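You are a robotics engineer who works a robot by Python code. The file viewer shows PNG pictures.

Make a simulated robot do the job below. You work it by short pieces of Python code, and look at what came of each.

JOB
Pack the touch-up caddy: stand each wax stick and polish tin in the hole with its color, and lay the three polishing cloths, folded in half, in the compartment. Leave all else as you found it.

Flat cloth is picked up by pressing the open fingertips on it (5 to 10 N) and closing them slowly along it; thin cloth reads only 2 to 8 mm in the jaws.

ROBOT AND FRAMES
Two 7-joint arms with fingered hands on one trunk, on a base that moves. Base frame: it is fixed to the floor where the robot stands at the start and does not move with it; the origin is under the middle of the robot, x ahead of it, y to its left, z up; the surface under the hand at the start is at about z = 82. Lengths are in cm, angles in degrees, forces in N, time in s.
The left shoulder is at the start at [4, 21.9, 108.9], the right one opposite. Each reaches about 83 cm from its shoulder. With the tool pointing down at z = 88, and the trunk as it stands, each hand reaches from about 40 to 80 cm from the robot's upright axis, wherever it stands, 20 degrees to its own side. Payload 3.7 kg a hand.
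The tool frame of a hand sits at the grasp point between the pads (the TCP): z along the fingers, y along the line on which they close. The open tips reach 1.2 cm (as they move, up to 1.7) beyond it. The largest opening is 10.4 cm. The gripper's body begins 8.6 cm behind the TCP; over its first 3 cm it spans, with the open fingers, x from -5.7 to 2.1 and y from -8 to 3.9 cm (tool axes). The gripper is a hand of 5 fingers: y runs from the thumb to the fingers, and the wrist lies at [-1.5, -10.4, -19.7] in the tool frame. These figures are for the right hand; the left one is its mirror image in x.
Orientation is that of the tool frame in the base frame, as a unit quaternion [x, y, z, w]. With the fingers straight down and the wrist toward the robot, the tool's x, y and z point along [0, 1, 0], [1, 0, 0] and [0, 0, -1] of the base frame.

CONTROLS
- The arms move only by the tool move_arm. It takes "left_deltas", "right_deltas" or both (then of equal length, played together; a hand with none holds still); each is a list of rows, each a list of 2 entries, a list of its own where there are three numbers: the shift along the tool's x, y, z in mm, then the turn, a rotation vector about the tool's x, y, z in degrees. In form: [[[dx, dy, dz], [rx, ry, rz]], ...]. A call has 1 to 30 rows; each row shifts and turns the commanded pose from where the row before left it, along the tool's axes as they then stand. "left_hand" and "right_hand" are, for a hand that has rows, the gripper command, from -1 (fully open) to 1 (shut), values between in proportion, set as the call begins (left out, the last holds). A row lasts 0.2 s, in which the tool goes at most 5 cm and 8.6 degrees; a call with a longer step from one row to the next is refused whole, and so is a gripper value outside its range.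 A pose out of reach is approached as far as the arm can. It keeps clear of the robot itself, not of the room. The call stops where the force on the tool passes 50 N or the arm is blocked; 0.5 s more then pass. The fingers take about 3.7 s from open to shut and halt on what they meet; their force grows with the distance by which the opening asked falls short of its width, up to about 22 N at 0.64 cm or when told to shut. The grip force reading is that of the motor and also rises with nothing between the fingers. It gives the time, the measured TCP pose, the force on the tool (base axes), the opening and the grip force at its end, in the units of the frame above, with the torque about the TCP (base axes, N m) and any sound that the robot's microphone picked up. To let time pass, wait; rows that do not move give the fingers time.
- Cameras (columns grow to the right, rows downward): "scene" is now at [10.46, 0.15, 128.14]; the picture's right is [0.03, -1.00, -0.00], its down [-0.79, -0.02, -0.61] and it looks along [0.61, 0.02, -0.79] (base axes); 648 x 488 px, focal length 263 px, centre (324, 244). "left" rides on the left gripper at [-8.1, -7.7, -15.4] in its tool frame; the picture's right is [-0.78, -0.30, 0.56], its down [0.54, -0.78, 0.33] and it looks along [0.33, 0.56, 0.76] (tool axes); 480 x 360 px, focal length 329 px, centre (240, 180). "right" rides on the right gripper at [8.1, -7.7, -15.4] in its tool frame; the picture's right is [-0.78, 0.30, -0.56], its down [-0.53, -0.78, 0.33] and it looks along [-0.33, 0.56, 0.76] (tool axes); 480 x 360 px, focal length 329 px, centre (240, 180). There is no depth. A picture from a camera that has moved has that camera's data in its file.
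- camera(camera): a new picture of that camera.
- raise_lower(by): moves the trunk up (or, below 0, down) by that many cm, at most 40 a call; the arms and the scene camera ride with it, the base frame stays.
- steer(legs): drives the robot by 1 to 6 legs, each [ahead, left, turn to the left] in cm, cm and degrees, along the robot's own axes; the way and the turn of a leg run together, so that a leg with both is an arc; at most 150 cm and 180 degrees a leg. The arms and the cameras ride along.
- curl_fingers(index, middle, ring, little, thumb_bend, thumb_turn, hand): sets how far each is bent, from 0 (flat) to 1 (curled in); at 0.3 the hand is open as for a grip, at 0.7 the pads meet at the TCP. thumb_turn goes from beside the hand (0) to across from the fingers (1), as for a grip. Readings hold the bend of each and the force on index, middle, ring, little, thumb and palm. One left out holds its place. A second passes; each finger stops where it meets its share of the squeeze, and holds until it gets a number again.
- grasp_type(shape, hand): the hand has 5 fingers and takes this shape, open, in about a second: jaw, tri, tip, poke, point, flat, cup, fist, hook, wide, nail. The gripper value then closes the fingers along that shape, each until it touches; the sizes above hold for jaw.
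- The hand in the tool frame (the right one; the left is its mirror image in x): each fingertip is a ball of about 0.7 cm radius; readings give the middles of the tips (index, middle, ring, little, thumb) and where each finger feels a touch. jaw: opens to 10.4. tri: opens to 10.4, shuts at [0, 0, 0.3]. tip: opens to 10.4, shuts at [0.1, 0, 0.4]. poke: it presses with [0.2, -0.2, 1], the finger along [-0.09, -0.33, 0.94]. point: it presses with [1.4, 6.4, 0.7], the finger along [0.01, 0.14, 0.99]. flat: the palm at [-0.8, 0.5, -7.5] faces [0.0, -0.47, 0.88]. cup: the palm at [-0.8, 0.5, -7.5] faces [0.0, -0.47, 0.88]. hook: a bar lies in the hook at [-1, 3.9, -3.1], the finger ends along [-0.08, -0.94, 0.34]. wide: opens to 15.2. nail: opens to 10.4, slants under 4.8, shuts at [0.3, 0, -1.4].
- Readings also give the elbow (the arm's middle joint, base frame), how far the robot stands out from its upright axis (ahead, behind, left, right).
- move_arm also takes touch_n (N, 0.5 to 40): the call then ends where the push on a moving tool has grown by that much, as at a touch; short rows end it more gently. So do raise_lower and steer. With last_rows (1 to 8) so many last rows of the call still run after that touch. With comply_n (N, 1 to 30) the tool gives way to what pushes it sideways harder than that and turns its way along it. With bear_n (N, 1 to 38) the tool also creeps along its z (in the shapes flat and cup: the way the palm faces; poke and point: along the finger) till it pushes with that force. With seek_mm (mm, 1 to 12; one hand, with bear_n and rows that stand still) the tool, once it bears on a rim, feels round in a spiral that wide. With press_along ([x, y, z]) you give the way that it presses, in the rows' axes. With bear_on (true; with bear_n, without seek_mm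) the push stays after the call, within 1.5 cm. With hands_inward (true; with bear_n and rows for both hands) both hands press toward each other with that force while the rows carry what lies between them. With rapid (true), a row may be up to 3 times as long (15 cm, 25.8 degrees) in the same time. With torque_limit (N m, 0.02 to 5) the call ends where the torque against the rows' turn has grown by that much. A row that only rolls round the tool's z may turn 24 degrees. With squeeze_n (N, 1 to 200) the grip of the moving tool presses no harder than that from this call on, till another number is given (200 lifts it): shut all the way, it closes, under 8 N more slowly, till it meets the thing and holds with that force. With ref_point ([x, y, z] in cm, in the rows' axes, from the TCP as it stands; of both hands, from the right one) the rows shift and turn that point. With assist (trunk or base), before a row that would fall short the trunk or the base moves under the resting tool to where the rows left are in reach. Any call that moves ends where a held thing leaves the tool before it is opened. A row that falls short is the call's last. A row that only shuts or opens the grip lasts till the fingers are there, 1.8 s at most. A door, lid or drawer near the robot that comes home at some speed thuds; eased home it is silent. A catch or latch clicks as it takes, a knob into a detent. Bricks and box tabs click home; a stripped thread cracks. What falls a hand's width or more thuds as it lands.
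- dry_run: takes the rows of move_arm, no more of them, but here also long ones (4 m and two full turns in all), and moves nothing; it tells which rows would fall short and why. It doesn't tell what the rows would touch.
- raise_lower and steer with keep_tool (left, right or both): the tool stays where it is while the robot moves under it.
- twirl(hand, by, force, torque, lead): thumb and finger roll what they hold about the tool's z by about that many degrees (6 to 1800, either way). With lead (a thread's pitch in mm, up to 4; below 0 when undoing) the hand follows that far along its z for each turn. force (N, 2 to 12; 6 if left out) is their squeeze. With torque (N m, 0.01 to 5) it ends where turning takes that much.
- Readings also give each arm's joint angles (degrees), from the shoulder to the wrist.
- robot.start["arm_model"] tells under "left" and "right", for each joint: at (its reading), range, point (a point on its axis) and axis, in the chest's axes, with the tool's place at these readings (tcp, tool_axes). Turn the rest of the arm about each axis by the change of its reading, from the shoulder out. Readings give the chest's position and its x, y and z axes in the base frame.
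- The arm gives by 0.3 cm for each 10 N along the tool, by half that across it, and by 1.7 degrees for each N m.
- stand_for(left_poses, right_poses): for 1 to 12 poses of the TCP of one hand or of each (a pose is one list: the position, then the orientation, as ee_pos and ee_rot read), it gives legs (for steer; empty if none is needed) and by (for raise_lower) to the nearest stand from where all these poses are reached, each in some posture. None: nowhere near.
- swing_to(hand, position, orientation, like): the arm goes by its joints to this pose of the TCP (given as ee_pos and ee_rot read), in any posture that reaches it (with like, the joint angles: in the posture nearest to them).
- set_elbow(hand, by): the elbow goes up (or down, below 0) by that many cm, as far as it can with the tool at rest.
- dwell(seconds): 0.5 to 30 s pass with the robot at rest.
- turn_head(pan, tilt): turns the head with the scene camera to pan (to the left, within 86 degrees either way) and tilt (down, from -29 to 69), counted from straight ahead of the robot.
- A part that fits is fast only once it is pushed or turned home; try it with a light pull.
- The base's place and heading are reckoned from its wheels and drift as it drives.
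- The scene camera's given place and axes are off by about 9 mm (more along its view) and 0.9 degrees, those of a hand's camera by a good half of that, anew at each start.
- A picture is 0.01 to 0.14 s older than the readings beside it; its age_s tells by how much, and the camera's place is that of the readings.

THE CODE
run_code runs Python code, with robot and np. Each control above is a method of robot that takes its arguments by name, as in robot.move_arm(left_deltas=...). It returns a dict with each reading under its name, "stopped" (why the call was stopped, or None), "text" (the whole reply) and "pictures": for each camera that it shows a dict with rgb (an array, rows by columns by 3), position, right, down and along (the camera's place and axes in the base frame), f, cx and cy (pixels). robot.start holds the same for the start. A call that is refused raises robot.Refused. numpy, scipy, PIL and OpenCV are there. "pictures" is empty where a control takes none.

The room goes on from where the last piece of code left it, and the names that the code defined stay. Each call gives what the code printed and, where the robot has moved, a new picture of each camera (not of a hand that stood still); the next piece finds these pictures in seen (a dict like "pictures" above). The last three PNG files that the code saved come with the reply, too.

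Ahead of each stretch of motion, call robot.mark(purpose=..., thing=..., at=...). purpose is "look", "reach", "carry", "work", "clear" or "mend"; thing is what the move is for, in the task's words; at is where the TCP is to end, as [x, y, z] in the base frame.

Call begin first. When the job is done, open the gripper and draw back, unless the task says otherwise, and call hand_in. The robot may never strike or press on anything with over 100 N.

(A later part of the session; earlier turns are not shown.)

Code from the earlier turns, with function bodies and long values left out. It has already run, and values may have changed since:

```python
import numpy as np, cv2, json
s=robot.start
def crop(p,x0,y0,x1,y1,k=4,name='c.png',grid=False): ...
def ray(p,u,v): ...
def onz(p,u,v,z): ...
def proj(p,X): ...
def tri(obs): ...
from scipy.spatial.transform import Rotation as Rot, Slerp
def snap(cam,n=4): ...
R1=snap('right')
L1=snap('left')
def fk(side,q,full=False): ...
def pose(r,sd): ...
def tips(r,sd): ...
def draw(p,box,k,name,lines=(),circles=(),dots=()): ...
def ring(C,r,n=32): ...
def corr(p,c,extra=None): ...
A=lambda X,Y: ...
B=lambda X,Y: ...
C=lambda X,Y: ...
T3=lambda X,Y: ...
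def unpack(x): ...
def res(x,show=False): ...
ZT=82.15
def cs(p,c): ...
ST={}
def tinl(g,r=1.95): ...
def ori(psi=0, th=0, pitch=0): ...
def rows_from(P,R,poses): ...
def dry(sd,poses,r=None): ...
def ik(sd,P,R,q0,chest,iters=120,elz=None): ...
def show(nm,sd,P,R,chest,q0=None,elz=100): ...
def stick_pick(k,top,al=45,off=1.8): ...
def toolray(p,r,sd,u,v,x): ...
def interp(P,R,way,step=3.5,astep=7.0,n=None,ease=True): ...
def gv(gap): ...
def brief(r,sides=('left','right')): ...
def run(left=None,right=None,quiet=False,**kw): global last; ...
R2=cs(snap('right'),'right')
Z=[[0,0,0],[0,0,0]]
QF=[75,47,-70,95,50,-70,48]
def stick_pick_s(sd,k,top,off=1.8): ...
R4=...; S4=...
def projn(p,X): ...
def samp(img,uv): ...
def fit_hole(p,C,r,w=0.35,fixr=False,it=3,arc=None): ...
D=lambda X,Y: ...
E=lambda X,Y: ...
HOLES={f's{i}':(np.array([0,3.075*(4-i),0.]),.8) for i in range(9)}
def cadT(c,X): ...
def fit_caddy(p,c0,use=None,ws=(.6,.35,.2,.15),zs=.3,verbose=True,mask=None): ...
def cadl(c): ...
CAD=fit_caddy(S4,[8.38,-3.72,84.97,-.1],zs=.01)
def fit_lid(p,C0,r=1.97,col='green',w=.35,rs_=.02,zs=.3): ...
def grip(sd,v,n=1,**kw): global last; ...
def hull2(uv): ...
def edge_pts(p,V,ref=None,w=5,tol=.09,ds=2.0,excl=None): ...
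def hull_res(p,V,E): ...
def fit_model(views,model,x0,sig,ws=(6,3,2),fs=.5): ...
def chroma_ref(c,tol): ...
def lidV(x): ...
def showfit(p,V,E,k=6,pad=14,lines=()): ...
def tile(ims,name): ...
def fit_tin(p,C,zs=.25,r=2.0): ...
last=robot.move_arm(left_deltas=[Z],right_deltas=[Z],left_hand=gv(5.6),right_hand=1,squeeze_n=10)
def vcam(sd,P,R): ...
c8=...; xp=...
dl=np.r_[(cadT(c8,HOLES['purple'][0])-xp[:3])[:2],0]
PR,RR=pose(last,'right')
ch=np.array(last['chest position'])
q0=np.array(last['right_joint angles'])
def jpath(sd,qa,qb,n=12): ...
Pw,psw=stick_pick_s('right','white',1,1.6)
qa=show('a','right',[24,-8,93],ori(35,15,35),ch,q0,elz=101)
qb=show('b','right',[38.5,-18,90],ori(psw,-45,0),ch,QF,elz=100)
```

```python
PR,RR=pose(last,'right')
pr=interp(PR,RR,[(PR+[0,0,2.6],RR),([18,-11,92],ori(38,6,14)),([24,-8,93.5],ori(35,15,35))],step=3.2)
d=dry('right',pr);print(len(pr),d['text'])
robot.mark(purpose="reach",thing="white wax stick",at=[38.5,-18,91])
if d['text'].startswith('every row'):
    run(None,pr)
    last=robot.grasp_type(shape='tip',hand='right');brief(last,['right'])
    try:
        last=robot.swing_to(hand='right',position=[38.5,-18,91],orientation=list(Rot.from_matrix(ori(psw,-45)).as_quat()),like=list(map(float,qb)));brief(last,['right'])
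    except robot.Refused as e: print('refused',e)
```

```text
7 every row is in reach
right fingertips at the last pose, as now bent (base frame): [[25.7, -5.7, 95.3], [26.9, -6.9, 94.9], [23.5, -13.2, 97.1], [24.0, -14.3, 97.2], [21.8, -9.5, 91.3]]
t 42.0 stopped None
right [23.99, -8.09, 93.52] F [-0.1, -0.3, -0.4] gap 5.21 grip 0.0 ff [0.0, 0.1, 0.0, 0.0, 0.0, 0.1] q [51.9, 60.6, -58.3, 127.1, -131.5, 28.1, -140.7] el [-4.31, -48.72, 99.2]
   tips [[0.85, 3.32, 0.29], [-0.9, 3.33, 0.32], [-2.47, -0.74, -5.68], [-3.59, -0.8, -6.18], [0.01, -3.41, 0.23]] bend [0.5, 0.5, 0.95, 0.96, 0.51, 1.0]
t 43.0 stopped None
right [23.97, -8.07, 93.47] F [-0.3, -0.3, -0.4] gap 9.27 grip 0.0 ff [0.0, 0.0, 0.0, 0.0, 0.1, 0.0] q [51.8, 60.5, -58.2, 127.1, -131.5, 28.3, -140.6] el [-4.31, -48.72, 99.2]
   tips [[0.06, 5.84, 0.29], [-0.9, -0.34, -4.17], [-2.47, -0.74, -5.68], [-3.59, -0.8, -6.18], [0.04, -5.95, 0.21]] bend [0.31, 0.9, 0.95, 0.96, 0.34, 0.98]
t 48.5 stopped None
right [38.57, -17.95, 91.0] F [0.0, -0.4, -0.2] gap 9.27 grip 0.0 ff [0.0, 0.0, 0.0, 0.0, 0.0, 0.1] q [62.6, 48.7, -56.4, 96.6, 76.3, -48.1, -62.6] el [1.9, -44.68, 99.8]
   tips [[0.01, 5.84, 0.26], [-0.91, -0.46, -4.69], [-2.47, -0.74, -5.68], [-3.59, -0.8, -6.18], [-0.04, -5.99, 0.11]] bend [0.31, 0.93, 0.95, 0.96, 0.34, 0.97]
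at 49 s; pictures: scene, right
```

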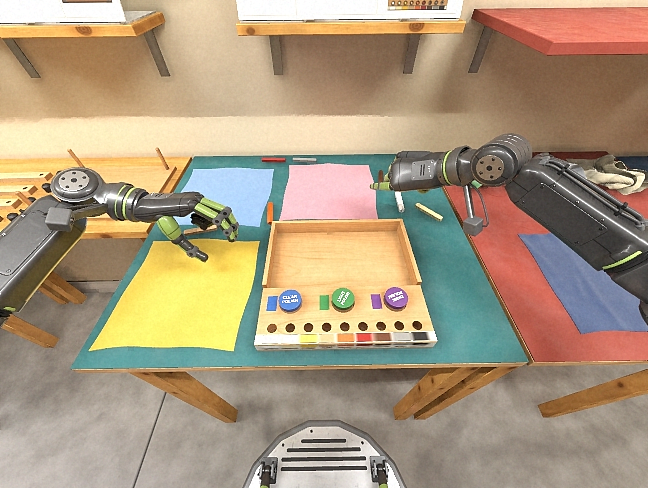

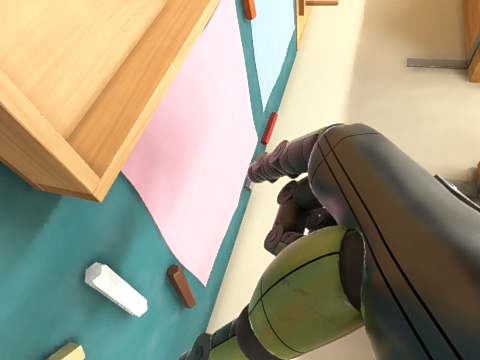

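```python
R9=cs(snap('right'),'right');r9=last
def hexV(C,d,roll,L,a):
    d=np.array(d,float);d/=np.linalg.norm(d);u=np.cross([0,0,1] if abs(d[2])<.8 else [0,1,0],d);u/=np.linalg.norm(u);v=np.cross(d,u)
    t=np.radians(roll+60*np.arange(6));ringv=a*(np.outer(np.cos(t),u)+np.outer(np.sin(t),v))
    return np.vstack([C+ringv-d*L/2,C+ringv+d*L/2])
def lyingV(x): return hexV(np.array(x[:3]),[np.cos(np.radians(x[3])),np.sin(np.radians(x[3])),0],0,x[4],x[5])
def notteal(a):
    s_=a.sum(-1)+1e-6;return ~((a[...,1]>a[...,0]*1.22)&(a[...,2]>a[...,0]*1.15))
def x_of(k):
    a,b=ST[k];d=b-a;return np.r_[(a+b)/2,np.degrees(np.arctan2(d[1],d[0])),7.5,.68]
ims=[]
for k,p in[('white',R9),('white',R4),('brown',R2),('white',cs(R1,'right')),('red',cs(L1,'left')),('orange',cs(robot.start['pictures']['scene'],'scene'))]:
    x0=x_of(k);x0[2]=82.7
    x,Es,info=fit_model([(p,notteal,None)],lyingV,x0,[.6,.6,.02,3,.3,.1],ws=(9,5,2));print(k,x,info);ims.append(showfit(p,lyingV(x),Es[0],k=4))
tile(ims,'a.png')
for nm,uv,x in[('PIP',(263,162),1.85),('DIP',(236,189),1.65),('thIP',(213,307),1.0),('thMCP',(256,328),0.3)]: print(nm,toolray(snapR5:=dict(robot.start['pictures']['right']),s,'right',*uv,x))
crop(R9,230,110,380,290,7,'b.png',True)
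```

```text
white [ 43.   -21.19  82.7  176.92   6.76   0.75] [(89, 0.17)]
white [ 43.51 -20.68  82.7  176.56   7.22   0.75] [(85, 0.17)]
brown [ 53.93 -17.23  82.7  170.48   7.42   0.68] [(162, 0.13)]
white [ 43.42 -20.67  82.7  177.09   7.31   0.72] [(93, 0.09)]
red [ 65.21  15.04  82.7  -92.88   7.17   0.82] [(77, 0.08)]
orange [  39.78   13.09   82.7  -173.39    7.28    0.67] [(39, 0.1)]
PIP [ 1.85  3.49 -3.33]
DIP [ 1.65  2.82 -0.86]
thIP [ 1.   -3.69 -1.61]
thMCP [ 0.3  -4.32 -4.21]
at 52 s; pictures: a.png, b.png
```

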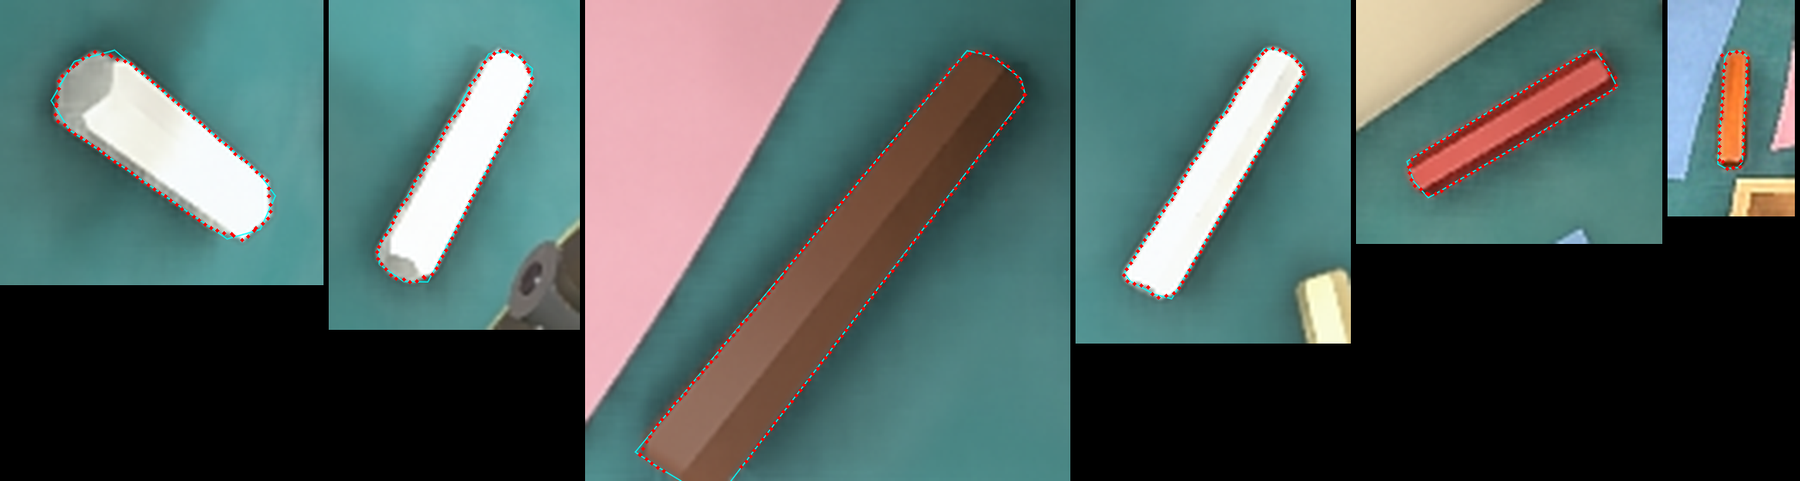

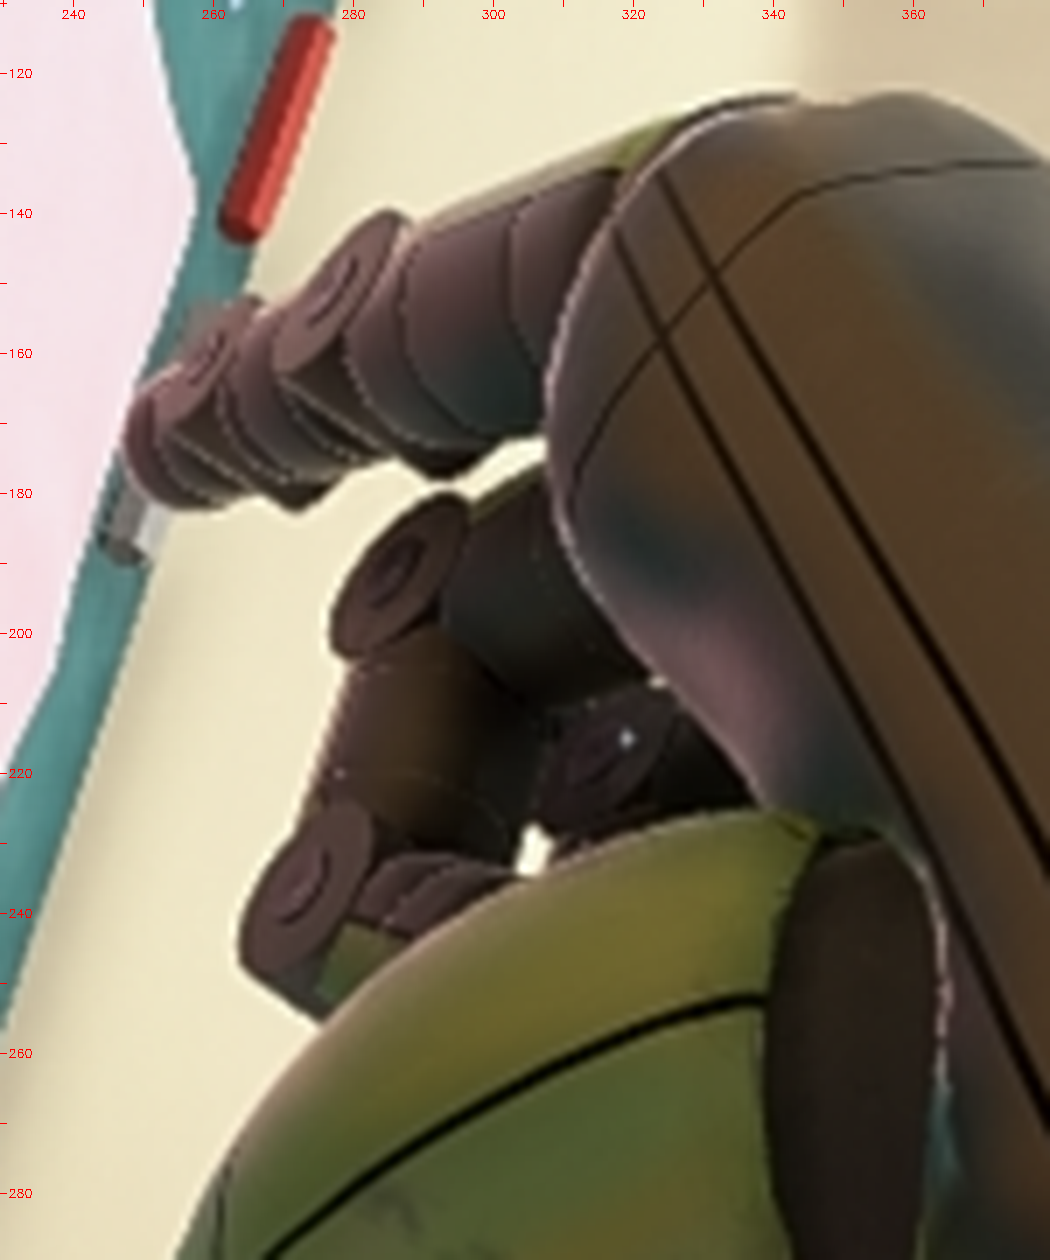

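```python
for nm,uv,x in[('mPIP',(286,191),0.0),('mDIP',(273,236),-0.1),('rPIP',(315,219),-1.6),('iPIP',(278,151),1.3),('iDIP',(259,161),1.0)]: print(nm,toolray(dict(robot.camera(camera='right')['pictures']['right']),r9,'right',*uv,x))
def handS(sd,gap,shape='tip'):
    """spheres (x,y,z,r) of the hand in the tool frame"""
    t=gap/2+.7;u=(t-2.25)/(5.85-2.25)
    ip=np.array([.45,3.35+.7*u,-3.4-.35*u]);idp=np.array([.25,2.7+2.2*u,-1.0-.45*u]);it=np.array([.05,t,.35]);im=np.array([.8,2.4,-8.0])
    tt=np.array([0,-t,.28]);ti=np.array([0,-(t+.95-1.5*max(u,0)),-1.65]);tm=np.array([0,-4.2-.5*u,-4.3]);tb=np.array([.2,-3.6,-7.6])
    S=[]
    def cap(a,b,ra,rb,n=4):
        for w in np.linspace(0,1,n): S.append(np.r_[np.array(a)*(1-w)+np.array(b)*w,ra*(1-w)+rb*w])
    cap(it,idp,.7,.85,3);cap(idp,ip,.85,1.05);cap(ip,im,1.05,1.3,5)
    cap(tt,ti,.7,.95,3);cap(ti,tm,.95,1.2);cap(tm,tb,1.3,1.8)
    for x,dz in((-.9,0),(-2.6,-.7),(-4.1,-1.6)):
        cap([x,2.4,-8+dz*.5],[x,2.0,-3.5+dz],1.2,1.0);cap([x,2.0,-3.5+dz],[x,-.5,-3.0+dz],1,.85);cap([x,-.5,-3+dz],[x,-.6,-5+dz],.85,.7,3)
    for x in(.4,-1.8,-4.0): cap([x,2.0,-9],[x*.8-.3,-4.5,-12.3],1.8,2.2,5)
    cap([-1.5,-5.5,-13.3],[-1.5,-8,-16.5],3.2,3.4,3);S.append(np.r_[-1.5,-10.4,-19.7,5.4])
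    cam=np.array([8.1,-7.7,-15.4])-1.4*np.array([-.33,.56,.76]);S.append(np.r_[cam,2.2]);cap(cam,[1,-7.5,-15.8],1,1,4)
    S=np.array(S)
    if sd=='left':S[:,0]*=-1
    return S
def boxd(X,lo,hi):
    lo,hi=np.array(lo,float),np.array(hi,float);d=np.maximum(lo-X,X-hi);return np.linalg.norm(np.maximum(d,0),axis=1)+np.minimum(d.max(1),0)
def segd(X,a,b):
    a,b=np.array(a,float),np.array(b,float);t=np.clip((X-a)@(b-a)/((b-a)@(b-a)),0,1);return np.linalg.norm(X-a-t[:,None]*(b-a),axis=1)
ORDER=['white','cream','yellow','tan','orange','red','brown','gray','black'];PLACED=[];ONTABLE=list(ORDER)
def clear(sd,poses,gap,skip=(),top=5,off=np.zeros(3),tipskip=True):
    S=handS(sd,gap);best={}
    for n,(P,R) in enumerate(poses):
        X=P+S[:,:3]@R.T-off;ds={}
        ds['table']=np.where((X[:,0]>0),X[:,2]-ZT,9)
        if tipskip: ds['table'][[0,12]]=9
        ds['wall']=68.5-X[:,0];ds['block']=boxd(X,[4.6,-18.7,80],[16.4,11.2,85.0]);ds['wallF']=boxd(X,[32.6,-18.7,80],[33.45,11.2,86.05])
        ds['wallL']=boxd(X,[16.4,10.3,80],[33.45,11.2,86.05]);ds['wallR']=boxd(X,[16.4,-18.7,80],[33.45,-17.9,86.05])
        ds['shelf']=boxd(X,[54.6,-29,115.8],[70,16,140]);ds['rshelf']=boxd(X,[38,-90,115.5],[70,-34.5,118]);ds['lshelf']=boxd(X,[53.5,35,115.5],[70,90,140])
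        for k in('blue','green','purple'):
            c=cadT(CAD,HOLES[k][0]);dr=np.linalg.norm(X[:,:2]-c[:2],axis=1)-2;dz=X[:,2]-86.45;ds['tin'+k]=np.hypot(np.maximum(dr,0),np.maximum(dz,0))
        for k in PLACED:
            c=cadT(CAD,HOLES[f's{ORDER.index(k)}'][0]);dr=np.linalg.norm(X[:,:2]-c[:2],axis=1)-.75;dz=X[:,2]-90.45;ds['up_'+k]=np.hypot(np.maximum(dr,0),np.maximum(dz,0))
        for k in ONTABLE:
            if k not in skip:
                a,b=ST[k];u=(b-a)/np.linalg.norm(b-a);ds[k]=segd(X,a+.4*u,b-.4*u)-.7
        for k,d in ds.items():
            d=d-S[:,3];i=d.argmin()
            if k not in best or d[i]<best[k][0]: best[k]=(round(float(d[i]),2),n,int(i))
    return sorted(best.items(),key=lambda kv:kv[1][0])[:top]
PINCH=np.array([.05,0,.32])
def pinch_pose(sd,X,R): return (np.array(X,float)-R@(PINCH*[1 if sd=='right' else -1,1,1]),R)
G=np.array([43.3,-21.15,82.85])+2.1*np.array([np.cos(np.radians(177)),np.sin(np.radians(177)),0])
Rg=ori(87,-45)
PR,RR=pose(last,'right');pr=interp(PR,RR,[pinch_pose('right',G+[0,0,2.5],Rg)],n=9)
print(clear('right',[pinch_pose('right',G,Rg)],2.8,['white']),clear('right',pr,7,['white']),dry('right',pr)['text'][:60])
robot.mark(purpose="reach",thing="white wax stick",at=list(pr[-1][0]))
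run(None,pr,right_hand=gv(2.8))
```

```text
mPIP [ 0.    2.67 -3.39]
mDIP [-0.1   0.08 -3.17]
rPIP [-1.6   1.65 -4.16]
iPIP [ 1.3   4.41 -3.61]
iDIP [ 1.    5.12 -1.24]
[('table', (0.3, 0, 1)), ('cream', (0.7, 0, 12)), ('wallF', (1.31, 0, 11)), ('wallR', (1.31, 0, 11)), ('brown', (8.13, 0, 0))] [('cream', (1.3, 8, 12)), ('table', (2.9, 8, 1)), ('wallF', (3.34, 8, 10)), ('wallR', (3.34, 8, 10)), ('brown', (8.12, 8, 0))] every row is in reach
right fingertips at the last pose, as 
t 58.2 stopped None
right [40.96, -21.02, 85.57] F [-0.2, -0.5, -0.2] gap 2.94 grip 0.0 ff [0.0, 0.1, 0.0, 0.1, 0.1, 0.0] q [57.5, 47.4, -55.8, 86.5, 83.5, -43.2, -77.7] el [1.39, -44.21, 97.8]
   tips [[0.12, 2.08, 0.38], [-0.91, -0.46, -4.69], [-2.47, -0.74, -5.68], [-3.59, -0.8, -6.18], [0.07, -2.21, 0.28]] bend [0.59, 0.93, 0.95, 0.96, 0.59, 1.0]
at 58 s; pictures: scene, right
```

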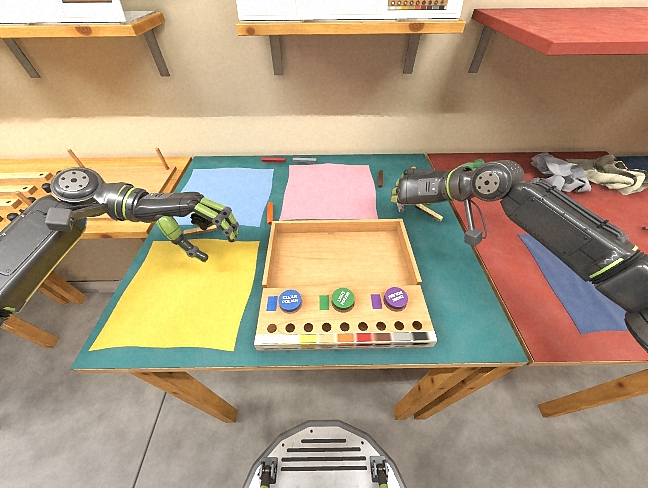

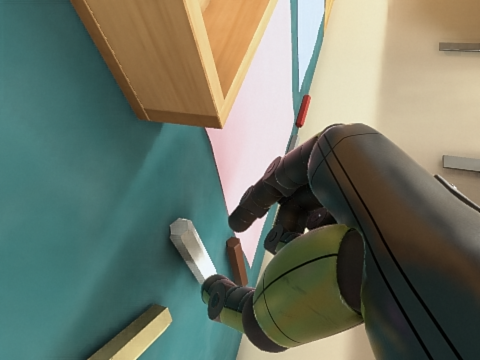

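```python
R10=cs(snap('right',3),'right');r10=last
def bright(a): return (a.min(-1)>95)&notteal(a)
def thumbmask(E): return (E[:,1]>272)&(E[:,0]>198)
x0=np.array([43.1,-21.1,82.7,177,7.35,.7])
x,Es,info=fit_model([(R10,notteal,thumbmask),(R9,notteal,None)],lyingV,x0,[.6,.6,.5,3,.03,.02],ws=(9,5,2));print(x,info)
x2,Es2,info=fit_model([(R10,notteal,thumbmask)],lyingV,x,[.6,.6,.3,3,.03,.01],ws=(3,2));print(x2,info)
tile([showfit(R10,lyingV(x),Es[0],k=7,pad=30),showfit(R9,lyingV(x),Es[1],k=7)],'a.png')
```

```text
[ 43.72 -21.15  82.4  176.69   7.33   0.78] [(73, 0.3), (90, 0.17)]
[ 43.6  -21.24  82.51 176.3    7.33   0.78] [(73, 0.15)]
at 58 s; pictures: a.png
```

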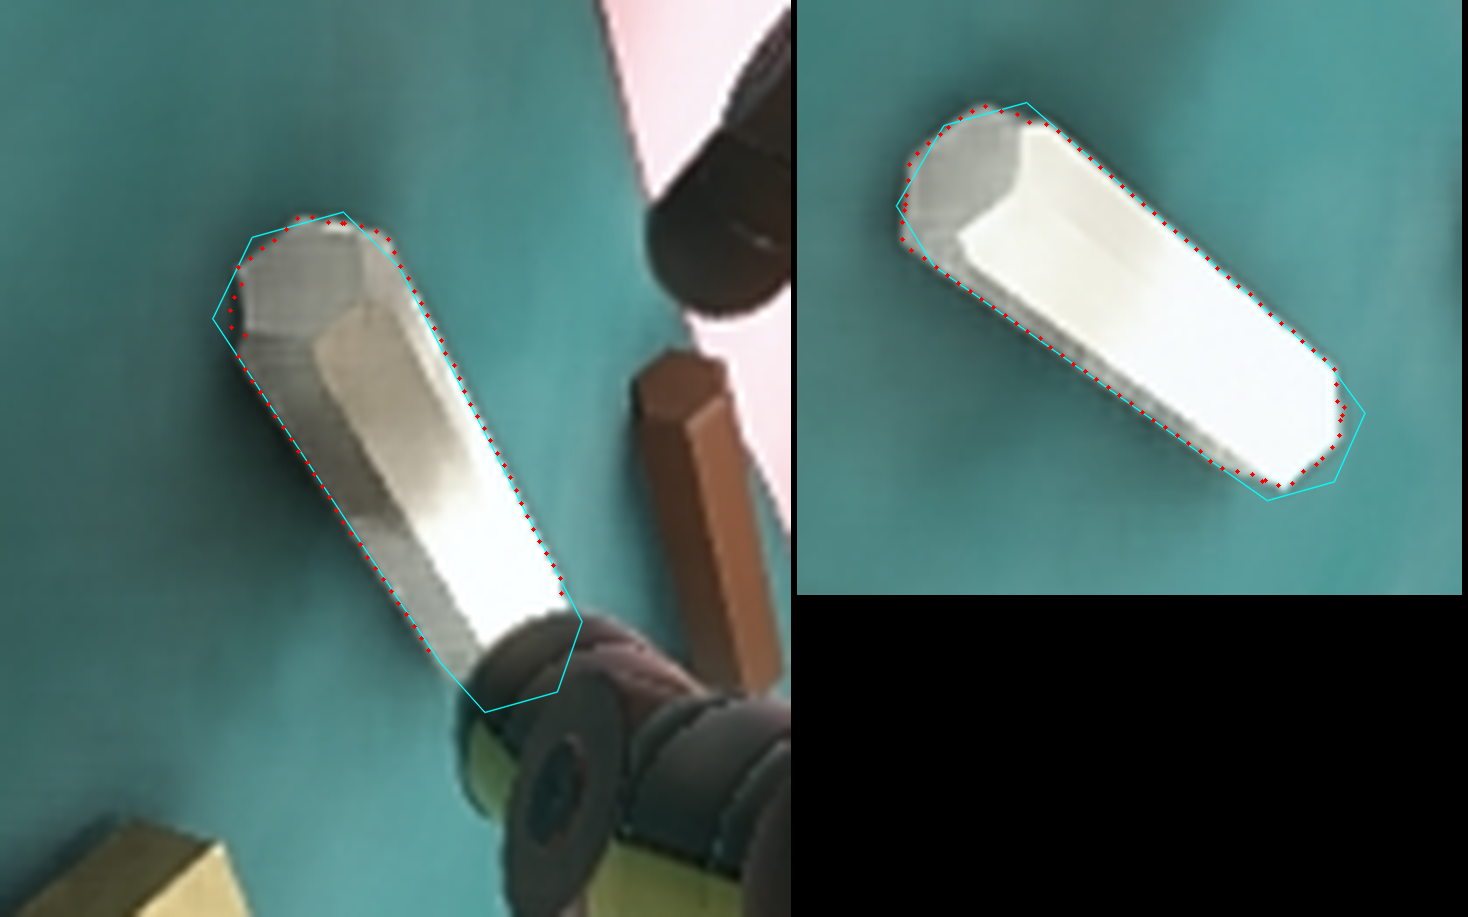

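```python
def lyingV(x): return hexV(np.array(x[:3]),[np.cos(np.radians(x[3])),np.sin(np.radians(x[3])),0],x[6],x[4],x[5])
x0=np.array([43.3,-21.15,82.6,177,7.4,.7,30])
x,Es,info=fit_model([(R10,notteal,thumbmask),(R9,notteal,None)],lyingV,x0,[.6,.6,.5,3,.2,.05,5],ws=(9,5,2));print(x,info)
ims=[showfit(R10,lyingV(x),Es[0],k=5,pad=30),showfit(R9,lyingV(x),Es[1],k=5)]
for k,p in[('white',R4),('brown',R2),('red',cs(L1,'left')),('gray',cs(L1,'left')),('yellow',cs(R1,'right'))]:
    x0=np.r_[x_of(k),30];x0[2]=82.75
    xx,Es,info=fit_model([(p,notteal,None)],lyingV,x0,[.6,.6,.02,3,.3,.1,5],ws=(9,5,2));print(k,xx,info);ims.append(showfit(p,lyingV(xx),Es[0],k=3))
tile(ims,'a.png')
```

```text
[ 43.32 -21.17  82.5  176.71   6.84   0.75  29.68] [(74, 0.15), (88, 0.09)]
white [ 43.46 -20.66  82.75 176.61   7.18   0.75  29.33] [(85, 0.18)]
brown [ 53.92 -17.21  82.75 170.48   7.39   0.71  25.91] [(162, 0.12)]
red [ 65.18  15.04  82.75 -92.97   7.23   0.73  29.22] [(76, 0.07)]
gray [ 64.86   5.17  82.75 -95.11   7.36   0.76  29.98] [(94, 0.09)]
yellow [  55.16  -28.1    82.75 -175.97    7.29    0.73   29.78] [(61, 0.19)]
at 58 s; pictures: a.png
```

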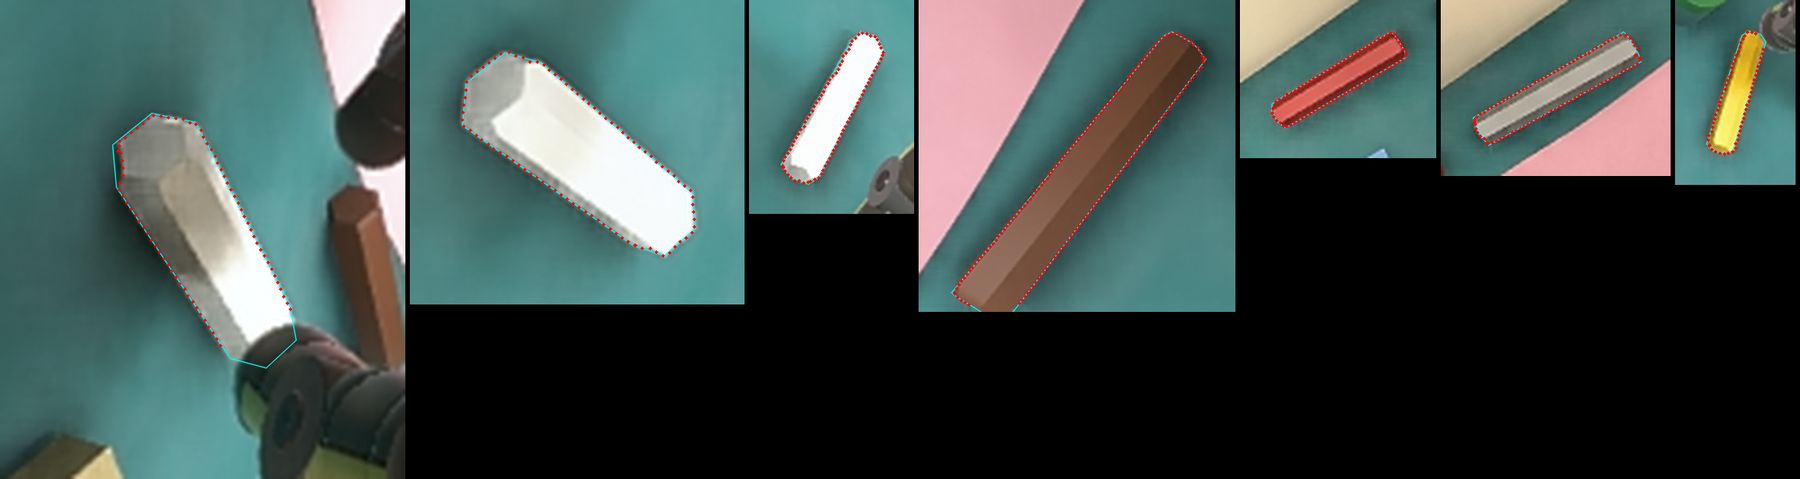

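```python
PR,RR=pose(last,'right')
G=np.array([41.5,-21.07,82.5]);Rg=ori(86.7,-45);Pg=pinch_pose('right',G,Rg)[0]
robot.mark(purpose="reach",thing="white wax stick",at=list(Pg))
run(None,[(Pg+[0,0,z],Rg) for z in(2.2,1.6,1.1,.75,.5,.3,.15,0,-.15,-.3,-.45)],touch_n=2)
```

```text
t 60.6 stopped stopped in row 9 (right hand): the force on the tool changed by as much as was asked; the commanded pose now lies on the row's line, as far along as the tool got
right [41.25, -21.1, 82.9] F [-0.2, -0.7, 0.5] gap 2.97 grip 0.1 ff [0.1, 0.1, 0.1, 0.1, 0.6, 0.0] q [55.0, 46.1, -55.9, 84.0, 83.9, -40.8, -80.9] el [1.3, -43.69, 96.71]
   tips [[0.09, 2.15, 0.42], [-0.91, -0.46, -4.69], [-2.47, -0.74, -5.68], [-3.59, -0.8, -6.18], [0.07, -2.21, 0.28]] bend [0.59, 0.93, 0.95, 0.96, 0.59, 1.0]
at 61 s; pictures: scene, right
```

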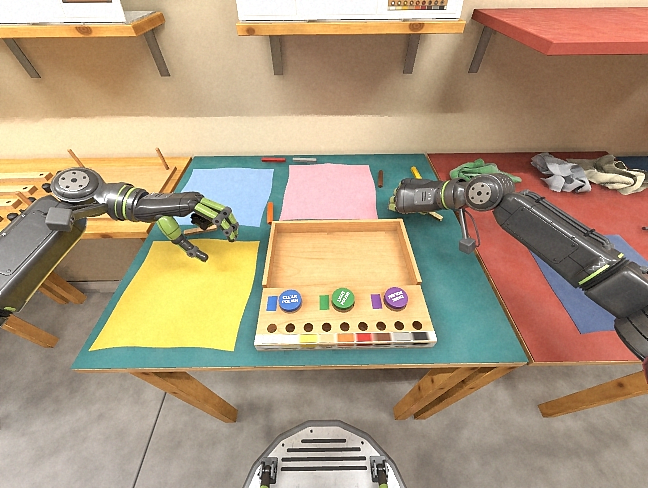

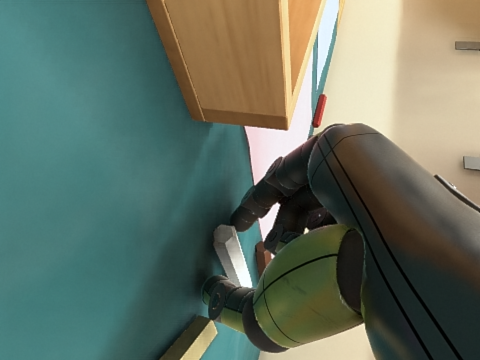

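```python
last=robot.move_arm(right_deltas=[[list(pose(last,'right')[1].T@[0,0,.3]),[0,0,0]],Z],right_hand=1,squeeze_n=8);brief(last,['right'])
if last['right_finger_force']<5: grip('right',1)
R11=cs(snap('right',2),'right');r11=last;print(last.get('right_touch'))
PR,RR=pose(last,'right')
robot.mark(purpose="carry",thing="white wax stick",at=list(PR+[0,0,3]))
run(None,[(PR+[0,0,z],RR) for z in(.6,1.5,2.4,3)])
R12=cs(snap('right',2),'right');r12=last
tile([draw(R11,(170,180,300,330),6,None),draw(R12,(170,180,300,330),6,None)],'a.png')
```

```text
t 62.5 stopped None
right [41.33, -21.13, 83.0] F [-0.1, -0.5, 1.1] gap 0.92 grip 3.3 ff [4.1, 0.0, 0.0, 0.0, 4.0, 0.1] q [55.1, 46.1, -55.8, 83.8, 84.1, -40.9, -81.2] el [1.29, -43.6, 96.7]
   tips [[0.1, 1.18, 0.48], [-0.69, -0.25, -5.54], [-2.53, -0.7, -6.24], [-3.68, -0.64, -6.86], [-0.06, -1.28, 0.23]] bend [0.65, 0.98, 1.0, 1.0, 0.66, 1.0]
t 63.0 stopped None
right [41.35, -21.12, 82.97] F [-0.1, -0.5, 1.0] gap 1.18 grip 4.2 ff [3.2, 0.0, 0.0, 0.0, 3.4, 0.0] q [55.1, 46.1, -55.8, 83.7, 84.1, -40.9, -81.2] el [1.29, -43.6, 96.7]
   tips [[0.1, 1.18, 0.48], [-0.69, -0.25, -5.54], [-2.52, -0.56, -6.17], [-3.69, -0.7, -6.76], [-0.06, -1.28, 0.23]] bend [0.66, 0.98, 1.0, 1.0, 0.66, 1.0]
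[[0.23, 0.71, 0.49], None, None, None, [0.14, -0.82, 0.5]]
t 64.2 stopped None
right [41.27, -21.09, 85.94] F [-0.2, -0.2, -0.2] gap 1.12 grip 4.2 ff [2.9, 0.0, 0.1, 0.0, 2.8, 0.1] q [57.8, 46.9, -55.1, 85.8, 83.5, -44.1, -78.1] el [1.6, -44.0, 97.82]
   tips [[0.1, 1.18, 0.48], [-0.69, -0.25, -5.54], [-2.52, -0.56, -6.17], [-3.69, -0.7, -6.76], [-0.06, -1.28, 0.23]] bend [0.66, 0.98, 1.0, 1.0, 0.66, 1.0]
at 64 s; pictures: scene, right, a.png
```

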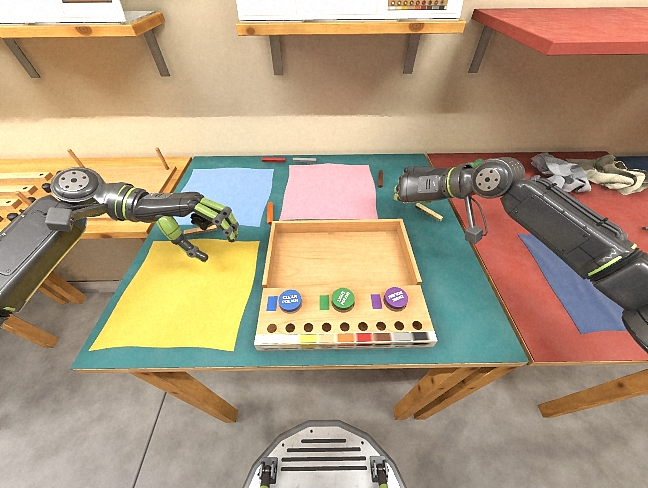

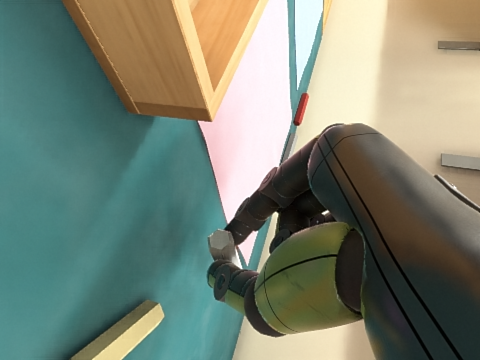

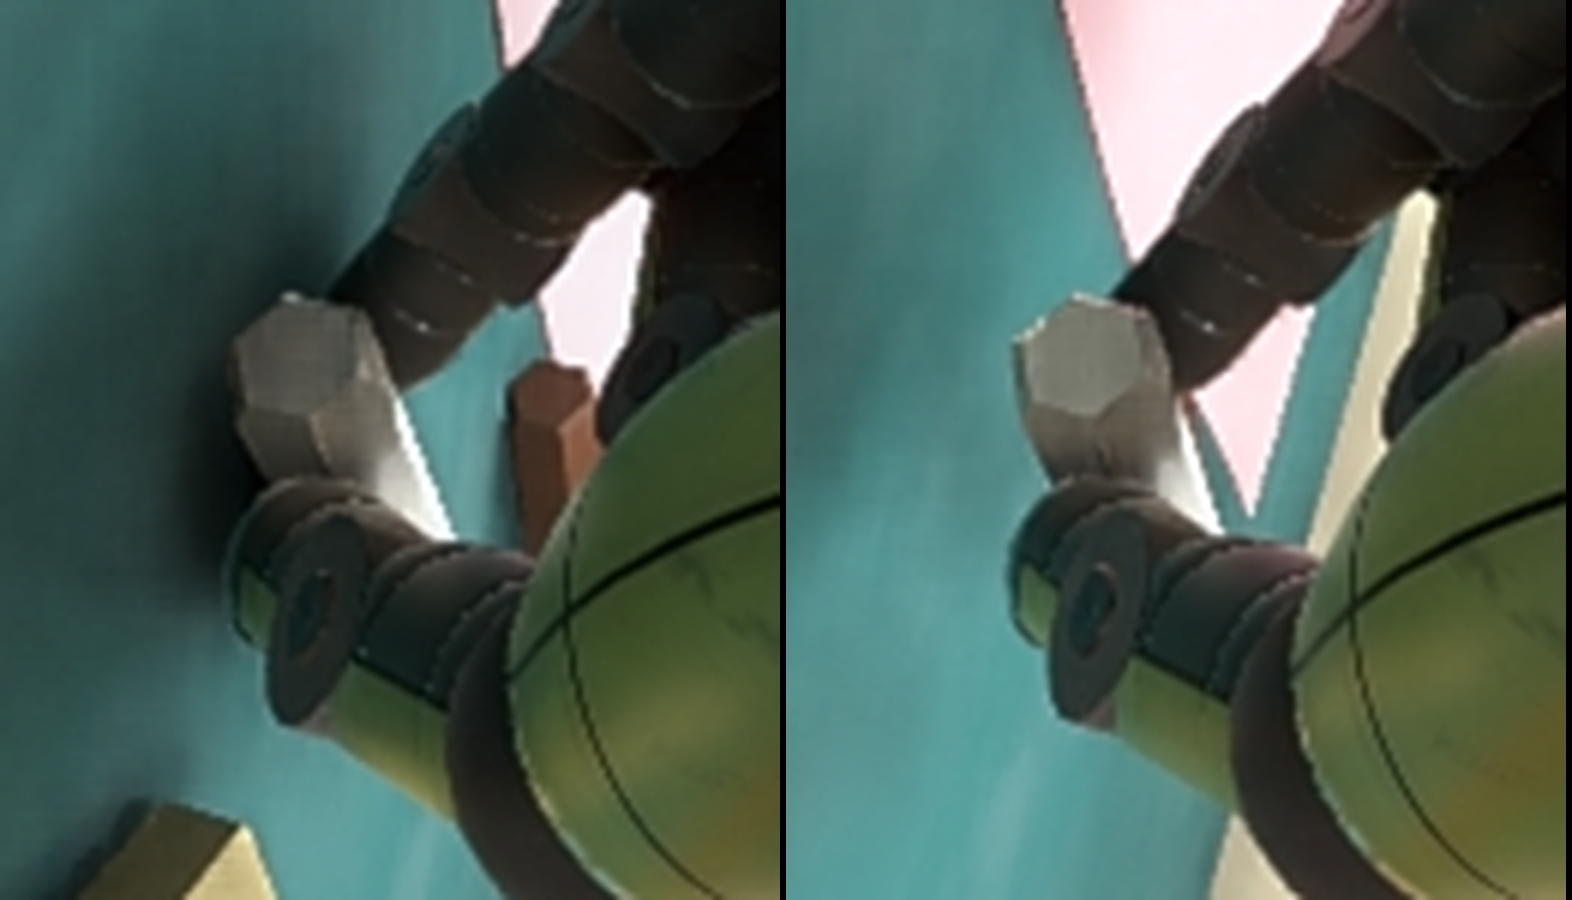

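```python
def hole(i,c=None): return cadT(CAD if c is None else c,HOLES[f's{i}'][0])
def go(sd,way,step=3.5,check=True,gap=1.2,skip=(),n=None,**kw):
    ps=interp(*pose(last,sd),way,step=step,n=n);d=dry(sd,ps[:30]);cl=clear(sd,ps,gap,skip,3)
    print(len(ps),'rows;',d['text'][:150].split('\n')[0],cl)
    if not d['text'].startswith('every row') or len(ps)>30: raise RuntimeError(d['text'])
    return run(**{sd:ps},**kw)
ONTABLE.remove('white')
Rp=ori(25,41);Pp=pinch_pose('right',hole(0)+[-.3,-.3,7.4],Rp)[0]
robot.mark(purpose="carry",thing="white wax stick",at=list(Pp))
go('right',[([38,-19,91.5],ori(80,-35)),([25,-8,95],ori(55,3)),([12,5,94],ori(30,35)),(Pp,Rp)],right_hand=1,squeeze_n=14)
R13=cs(snap('right',2),'right');L13=cs(snap('left',3),'left');S13=cs(snap('scene',3),'scene');r13=last
P,R=pose(last,'right');pc=P+R@PINCH;ln=[[pc+[0,0,1.6],pc-[0,0,5.8]]]
def around(p,X,h=60,k=5,**kw):
    u,v=proj(p,X).astype(int);H,W=p['rgb'].shape[:2];return draw(p,(max(u-h,0),max(v-h,0),min(u+h,W),min(v+h,H)),k,None,**kw)
tile([around(R13,pc,70,4,lines=ln),around(L13,pc-[0,0,3],70,4,lines=ln),around(S13,pc-[0,0,3],40,7,lines=ln)],'a.png')
```

```text
18 rows; every row is in reach [('cream', (4.72, 0, 12)), ('wallF', (5.04, 0, 8)), ('wallR', (5.07, 0, 8))]
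t 68.1 stopped stopped in row 18 (right hand): the held thing left the tool; the commanded pose is now the measured one
right [8.3, 8.16, 92.71] F [0.1, 0.1, -0.7] gap 0.0 grip 7.0 ff [0.0, 0.0, 0.1, 0.1, 0.0, 0.0] q [54.7, 27.8, -61.3, 136.7, 48.9, -71.6, 83.4] el [5.78, -35.2, 93.08]
   tips [[0.2, 0.61, 0.45], [-0.77, -0.45, -4.65], [-2.5, -0.76, -5.61], [-3.68, -0.94, -6.29], [-0.1, -0.73, 0.35]] bend [0.68, 0.93, 0.95, 0.97, 0.7, 1.0]
at 68 s; pictures: scene, right, a.png
```

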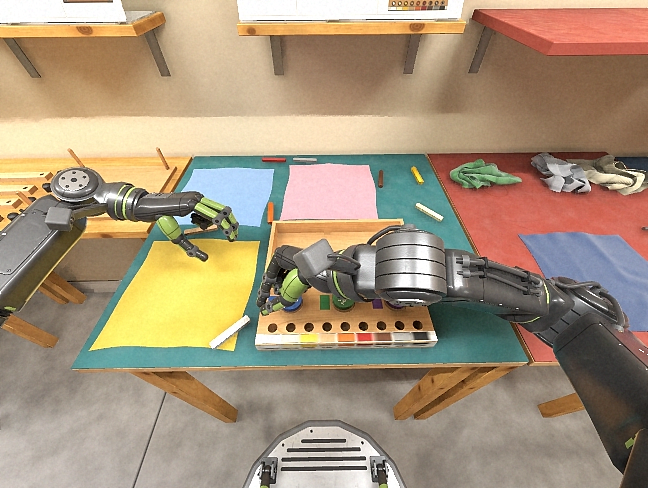

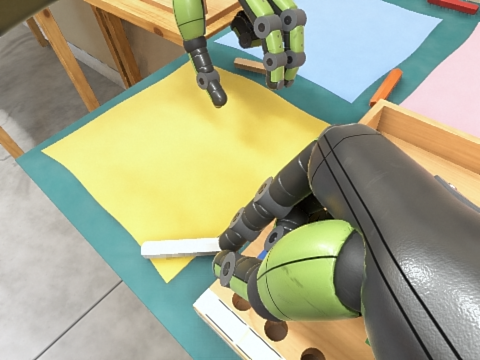

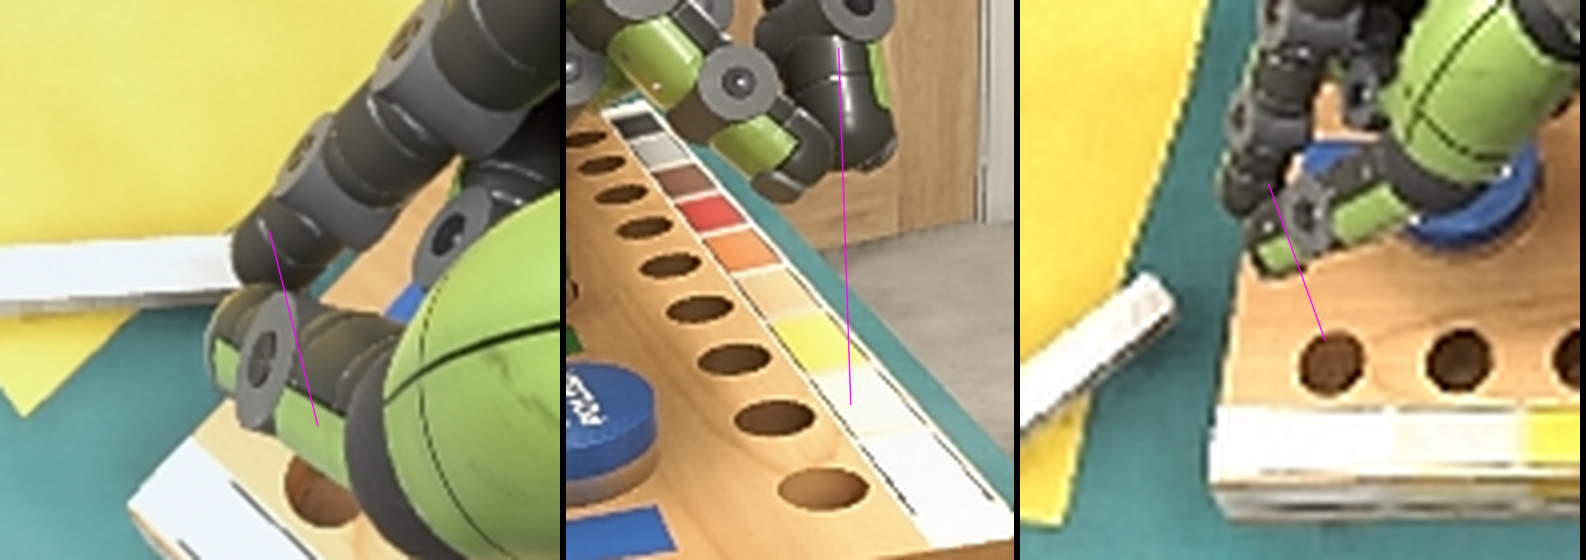

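```python
print(r13['text'][-400:])
def whitish(a): return (a[...,2]>a[...,0]*.86)&(a[...,2]<a[...,0]*1.12)&(a.min(-1)>110)
a_,b_=onz(S13,212.5,345.5,82.9),onz(S13,246.5,319.5,82.8);print(a_,b_)
d=b_-a_;x0=np.r_[(a_+b_)/2,np.degrees(np.arctan2(d[1],d[0])),7.3,.7,30]
x,Es,info=fit_model([(S13,whitish,None)],lyingV,x0,[.6,.6,.02,3,.1,.02,15],ws=(4,2));print(x,info);xw=x
tile([showfit(S13,lyingV(x),Es[0],k=9),draw(R13,(130,215,250,290),8,None)],'a.png')
u=np.array([np.cos(np.radians(x[3])),np.sin(np.radians(x[3])),0]);ST['white']=(x[:3]-3.7*u,x[:3]+3.7*u);ONTABLE.append('white');print(ST['white'])
ch=np.array(last['chest position'])
for sd in('right','left'):
  for top in(0,1):
    for al in(0,20,40):
        P,psi=stick_pick_s(sd,'white',top,1.5);R=ori(psi,-al if sd=='right' else al)
        show(f'{sd} {top} {al} {psi:.0f}',sd,P,R,ch,last[sd+'_joint angles'])
```

```text
of: [90.0, -240.0]
trunk travel left (down, up): [-32.7, 14.4]
robot x, y, heading: [-21.94, -0.01, -0.2]
stands out: [53.0, 39.0, 54.0, 42.0]
chest position: [-22.01, 0.22, 108.95]
chest axes: [[1.0, -0.0042, -0.0013], [0.0042, 1.0, -0.0013], [0.0013, 0.0013, 1.0]]
head pan, tilt: [0.1, 50.0]
stopped in row 18 (right hand): the held thing left the tool; the commanded pose is now the measured one
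[ 6.37 18.78 82.9 ] [11.03 13.87 82.8 ]
[  8.85  16.35  82.85 -46.82   7.4    0.69  57.79] [(53, 0.12)]
(array([ 6.32, 19.05, 82.85]), array([11.39, 13.65, 82.85]))
right 0 0 43 err 0.0 0.0 q [ 74  -4 -92 113  40 -84  73] elbow [ 12. -17. 100.] wrist [  1.  10. 103.]
right 0 20 43 err 0.0 0.0 q [  75  -16  -96  107   35 -101   69] elbow [ 11. -11. 101.] wrist [ -4.  15. 102.]
right 0 40 43 err 3.5 3.7 q [  72  -23 -102   98   27 -115   59] elbow [  9.  -7. 100.] wrist [-6. 18. 98.]
right 1 0 -137 err 11.8 17.5 q [ 117  -23 -144   60  164  -88  172] elbow [  8.  -8. 121.] wrist [ 26.  11. 108.]
right 1 20 -137 err 5.6 9.7 q [ 107  -23 -138   54  164  -92  172] elbow [ 10.  -8. 116.] wrist [ 26.  13. 103.]
right 1 40 -137 err 0.3 3.5 q [  95  -21 -129   49  164  -97  172] elbow [ 11.  -9. 111.] wrist [26. 13. 99.]
left 0 0 -137 err 0.0 0.0 q [ 62  57 -69 118 112 -87 -78] elbow [ -1.  48. 101.] wrist [ 16.  24. 103.]
left 0 20 -137 err 0.0 0.0 q [ 43  68 -51 127 110 -75 -95] elbow [ -8.  51. 100.] wrist [ 11.  29. 102.]
left 0 40 -137 err 0.0 0.0 q [   5   73  -19  130  114  -62 -119] elbow [-15.  52.  99.] wrist [ 7. 34. 99.]
left 1 0 43 err 0.0 0.1 q [  87   30 -104  140   60 -115  151] elbow [ 10.  36. 107.] wrist [  2.   9. 103.]
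left 1 20 43 err 0.0 0.0 q [  93   20 -109  125   78 -115  142] elbow [ 12.  31. 110.] wrist [  6.   4. 102.]
left 1 40 43 err 0.0 0.0 q [  98    9 -117  110   92 -115  129] elbow [ 13.  25. 112.] wrist [11. -1. 99.]
at 68 s; pictures: a.png
```

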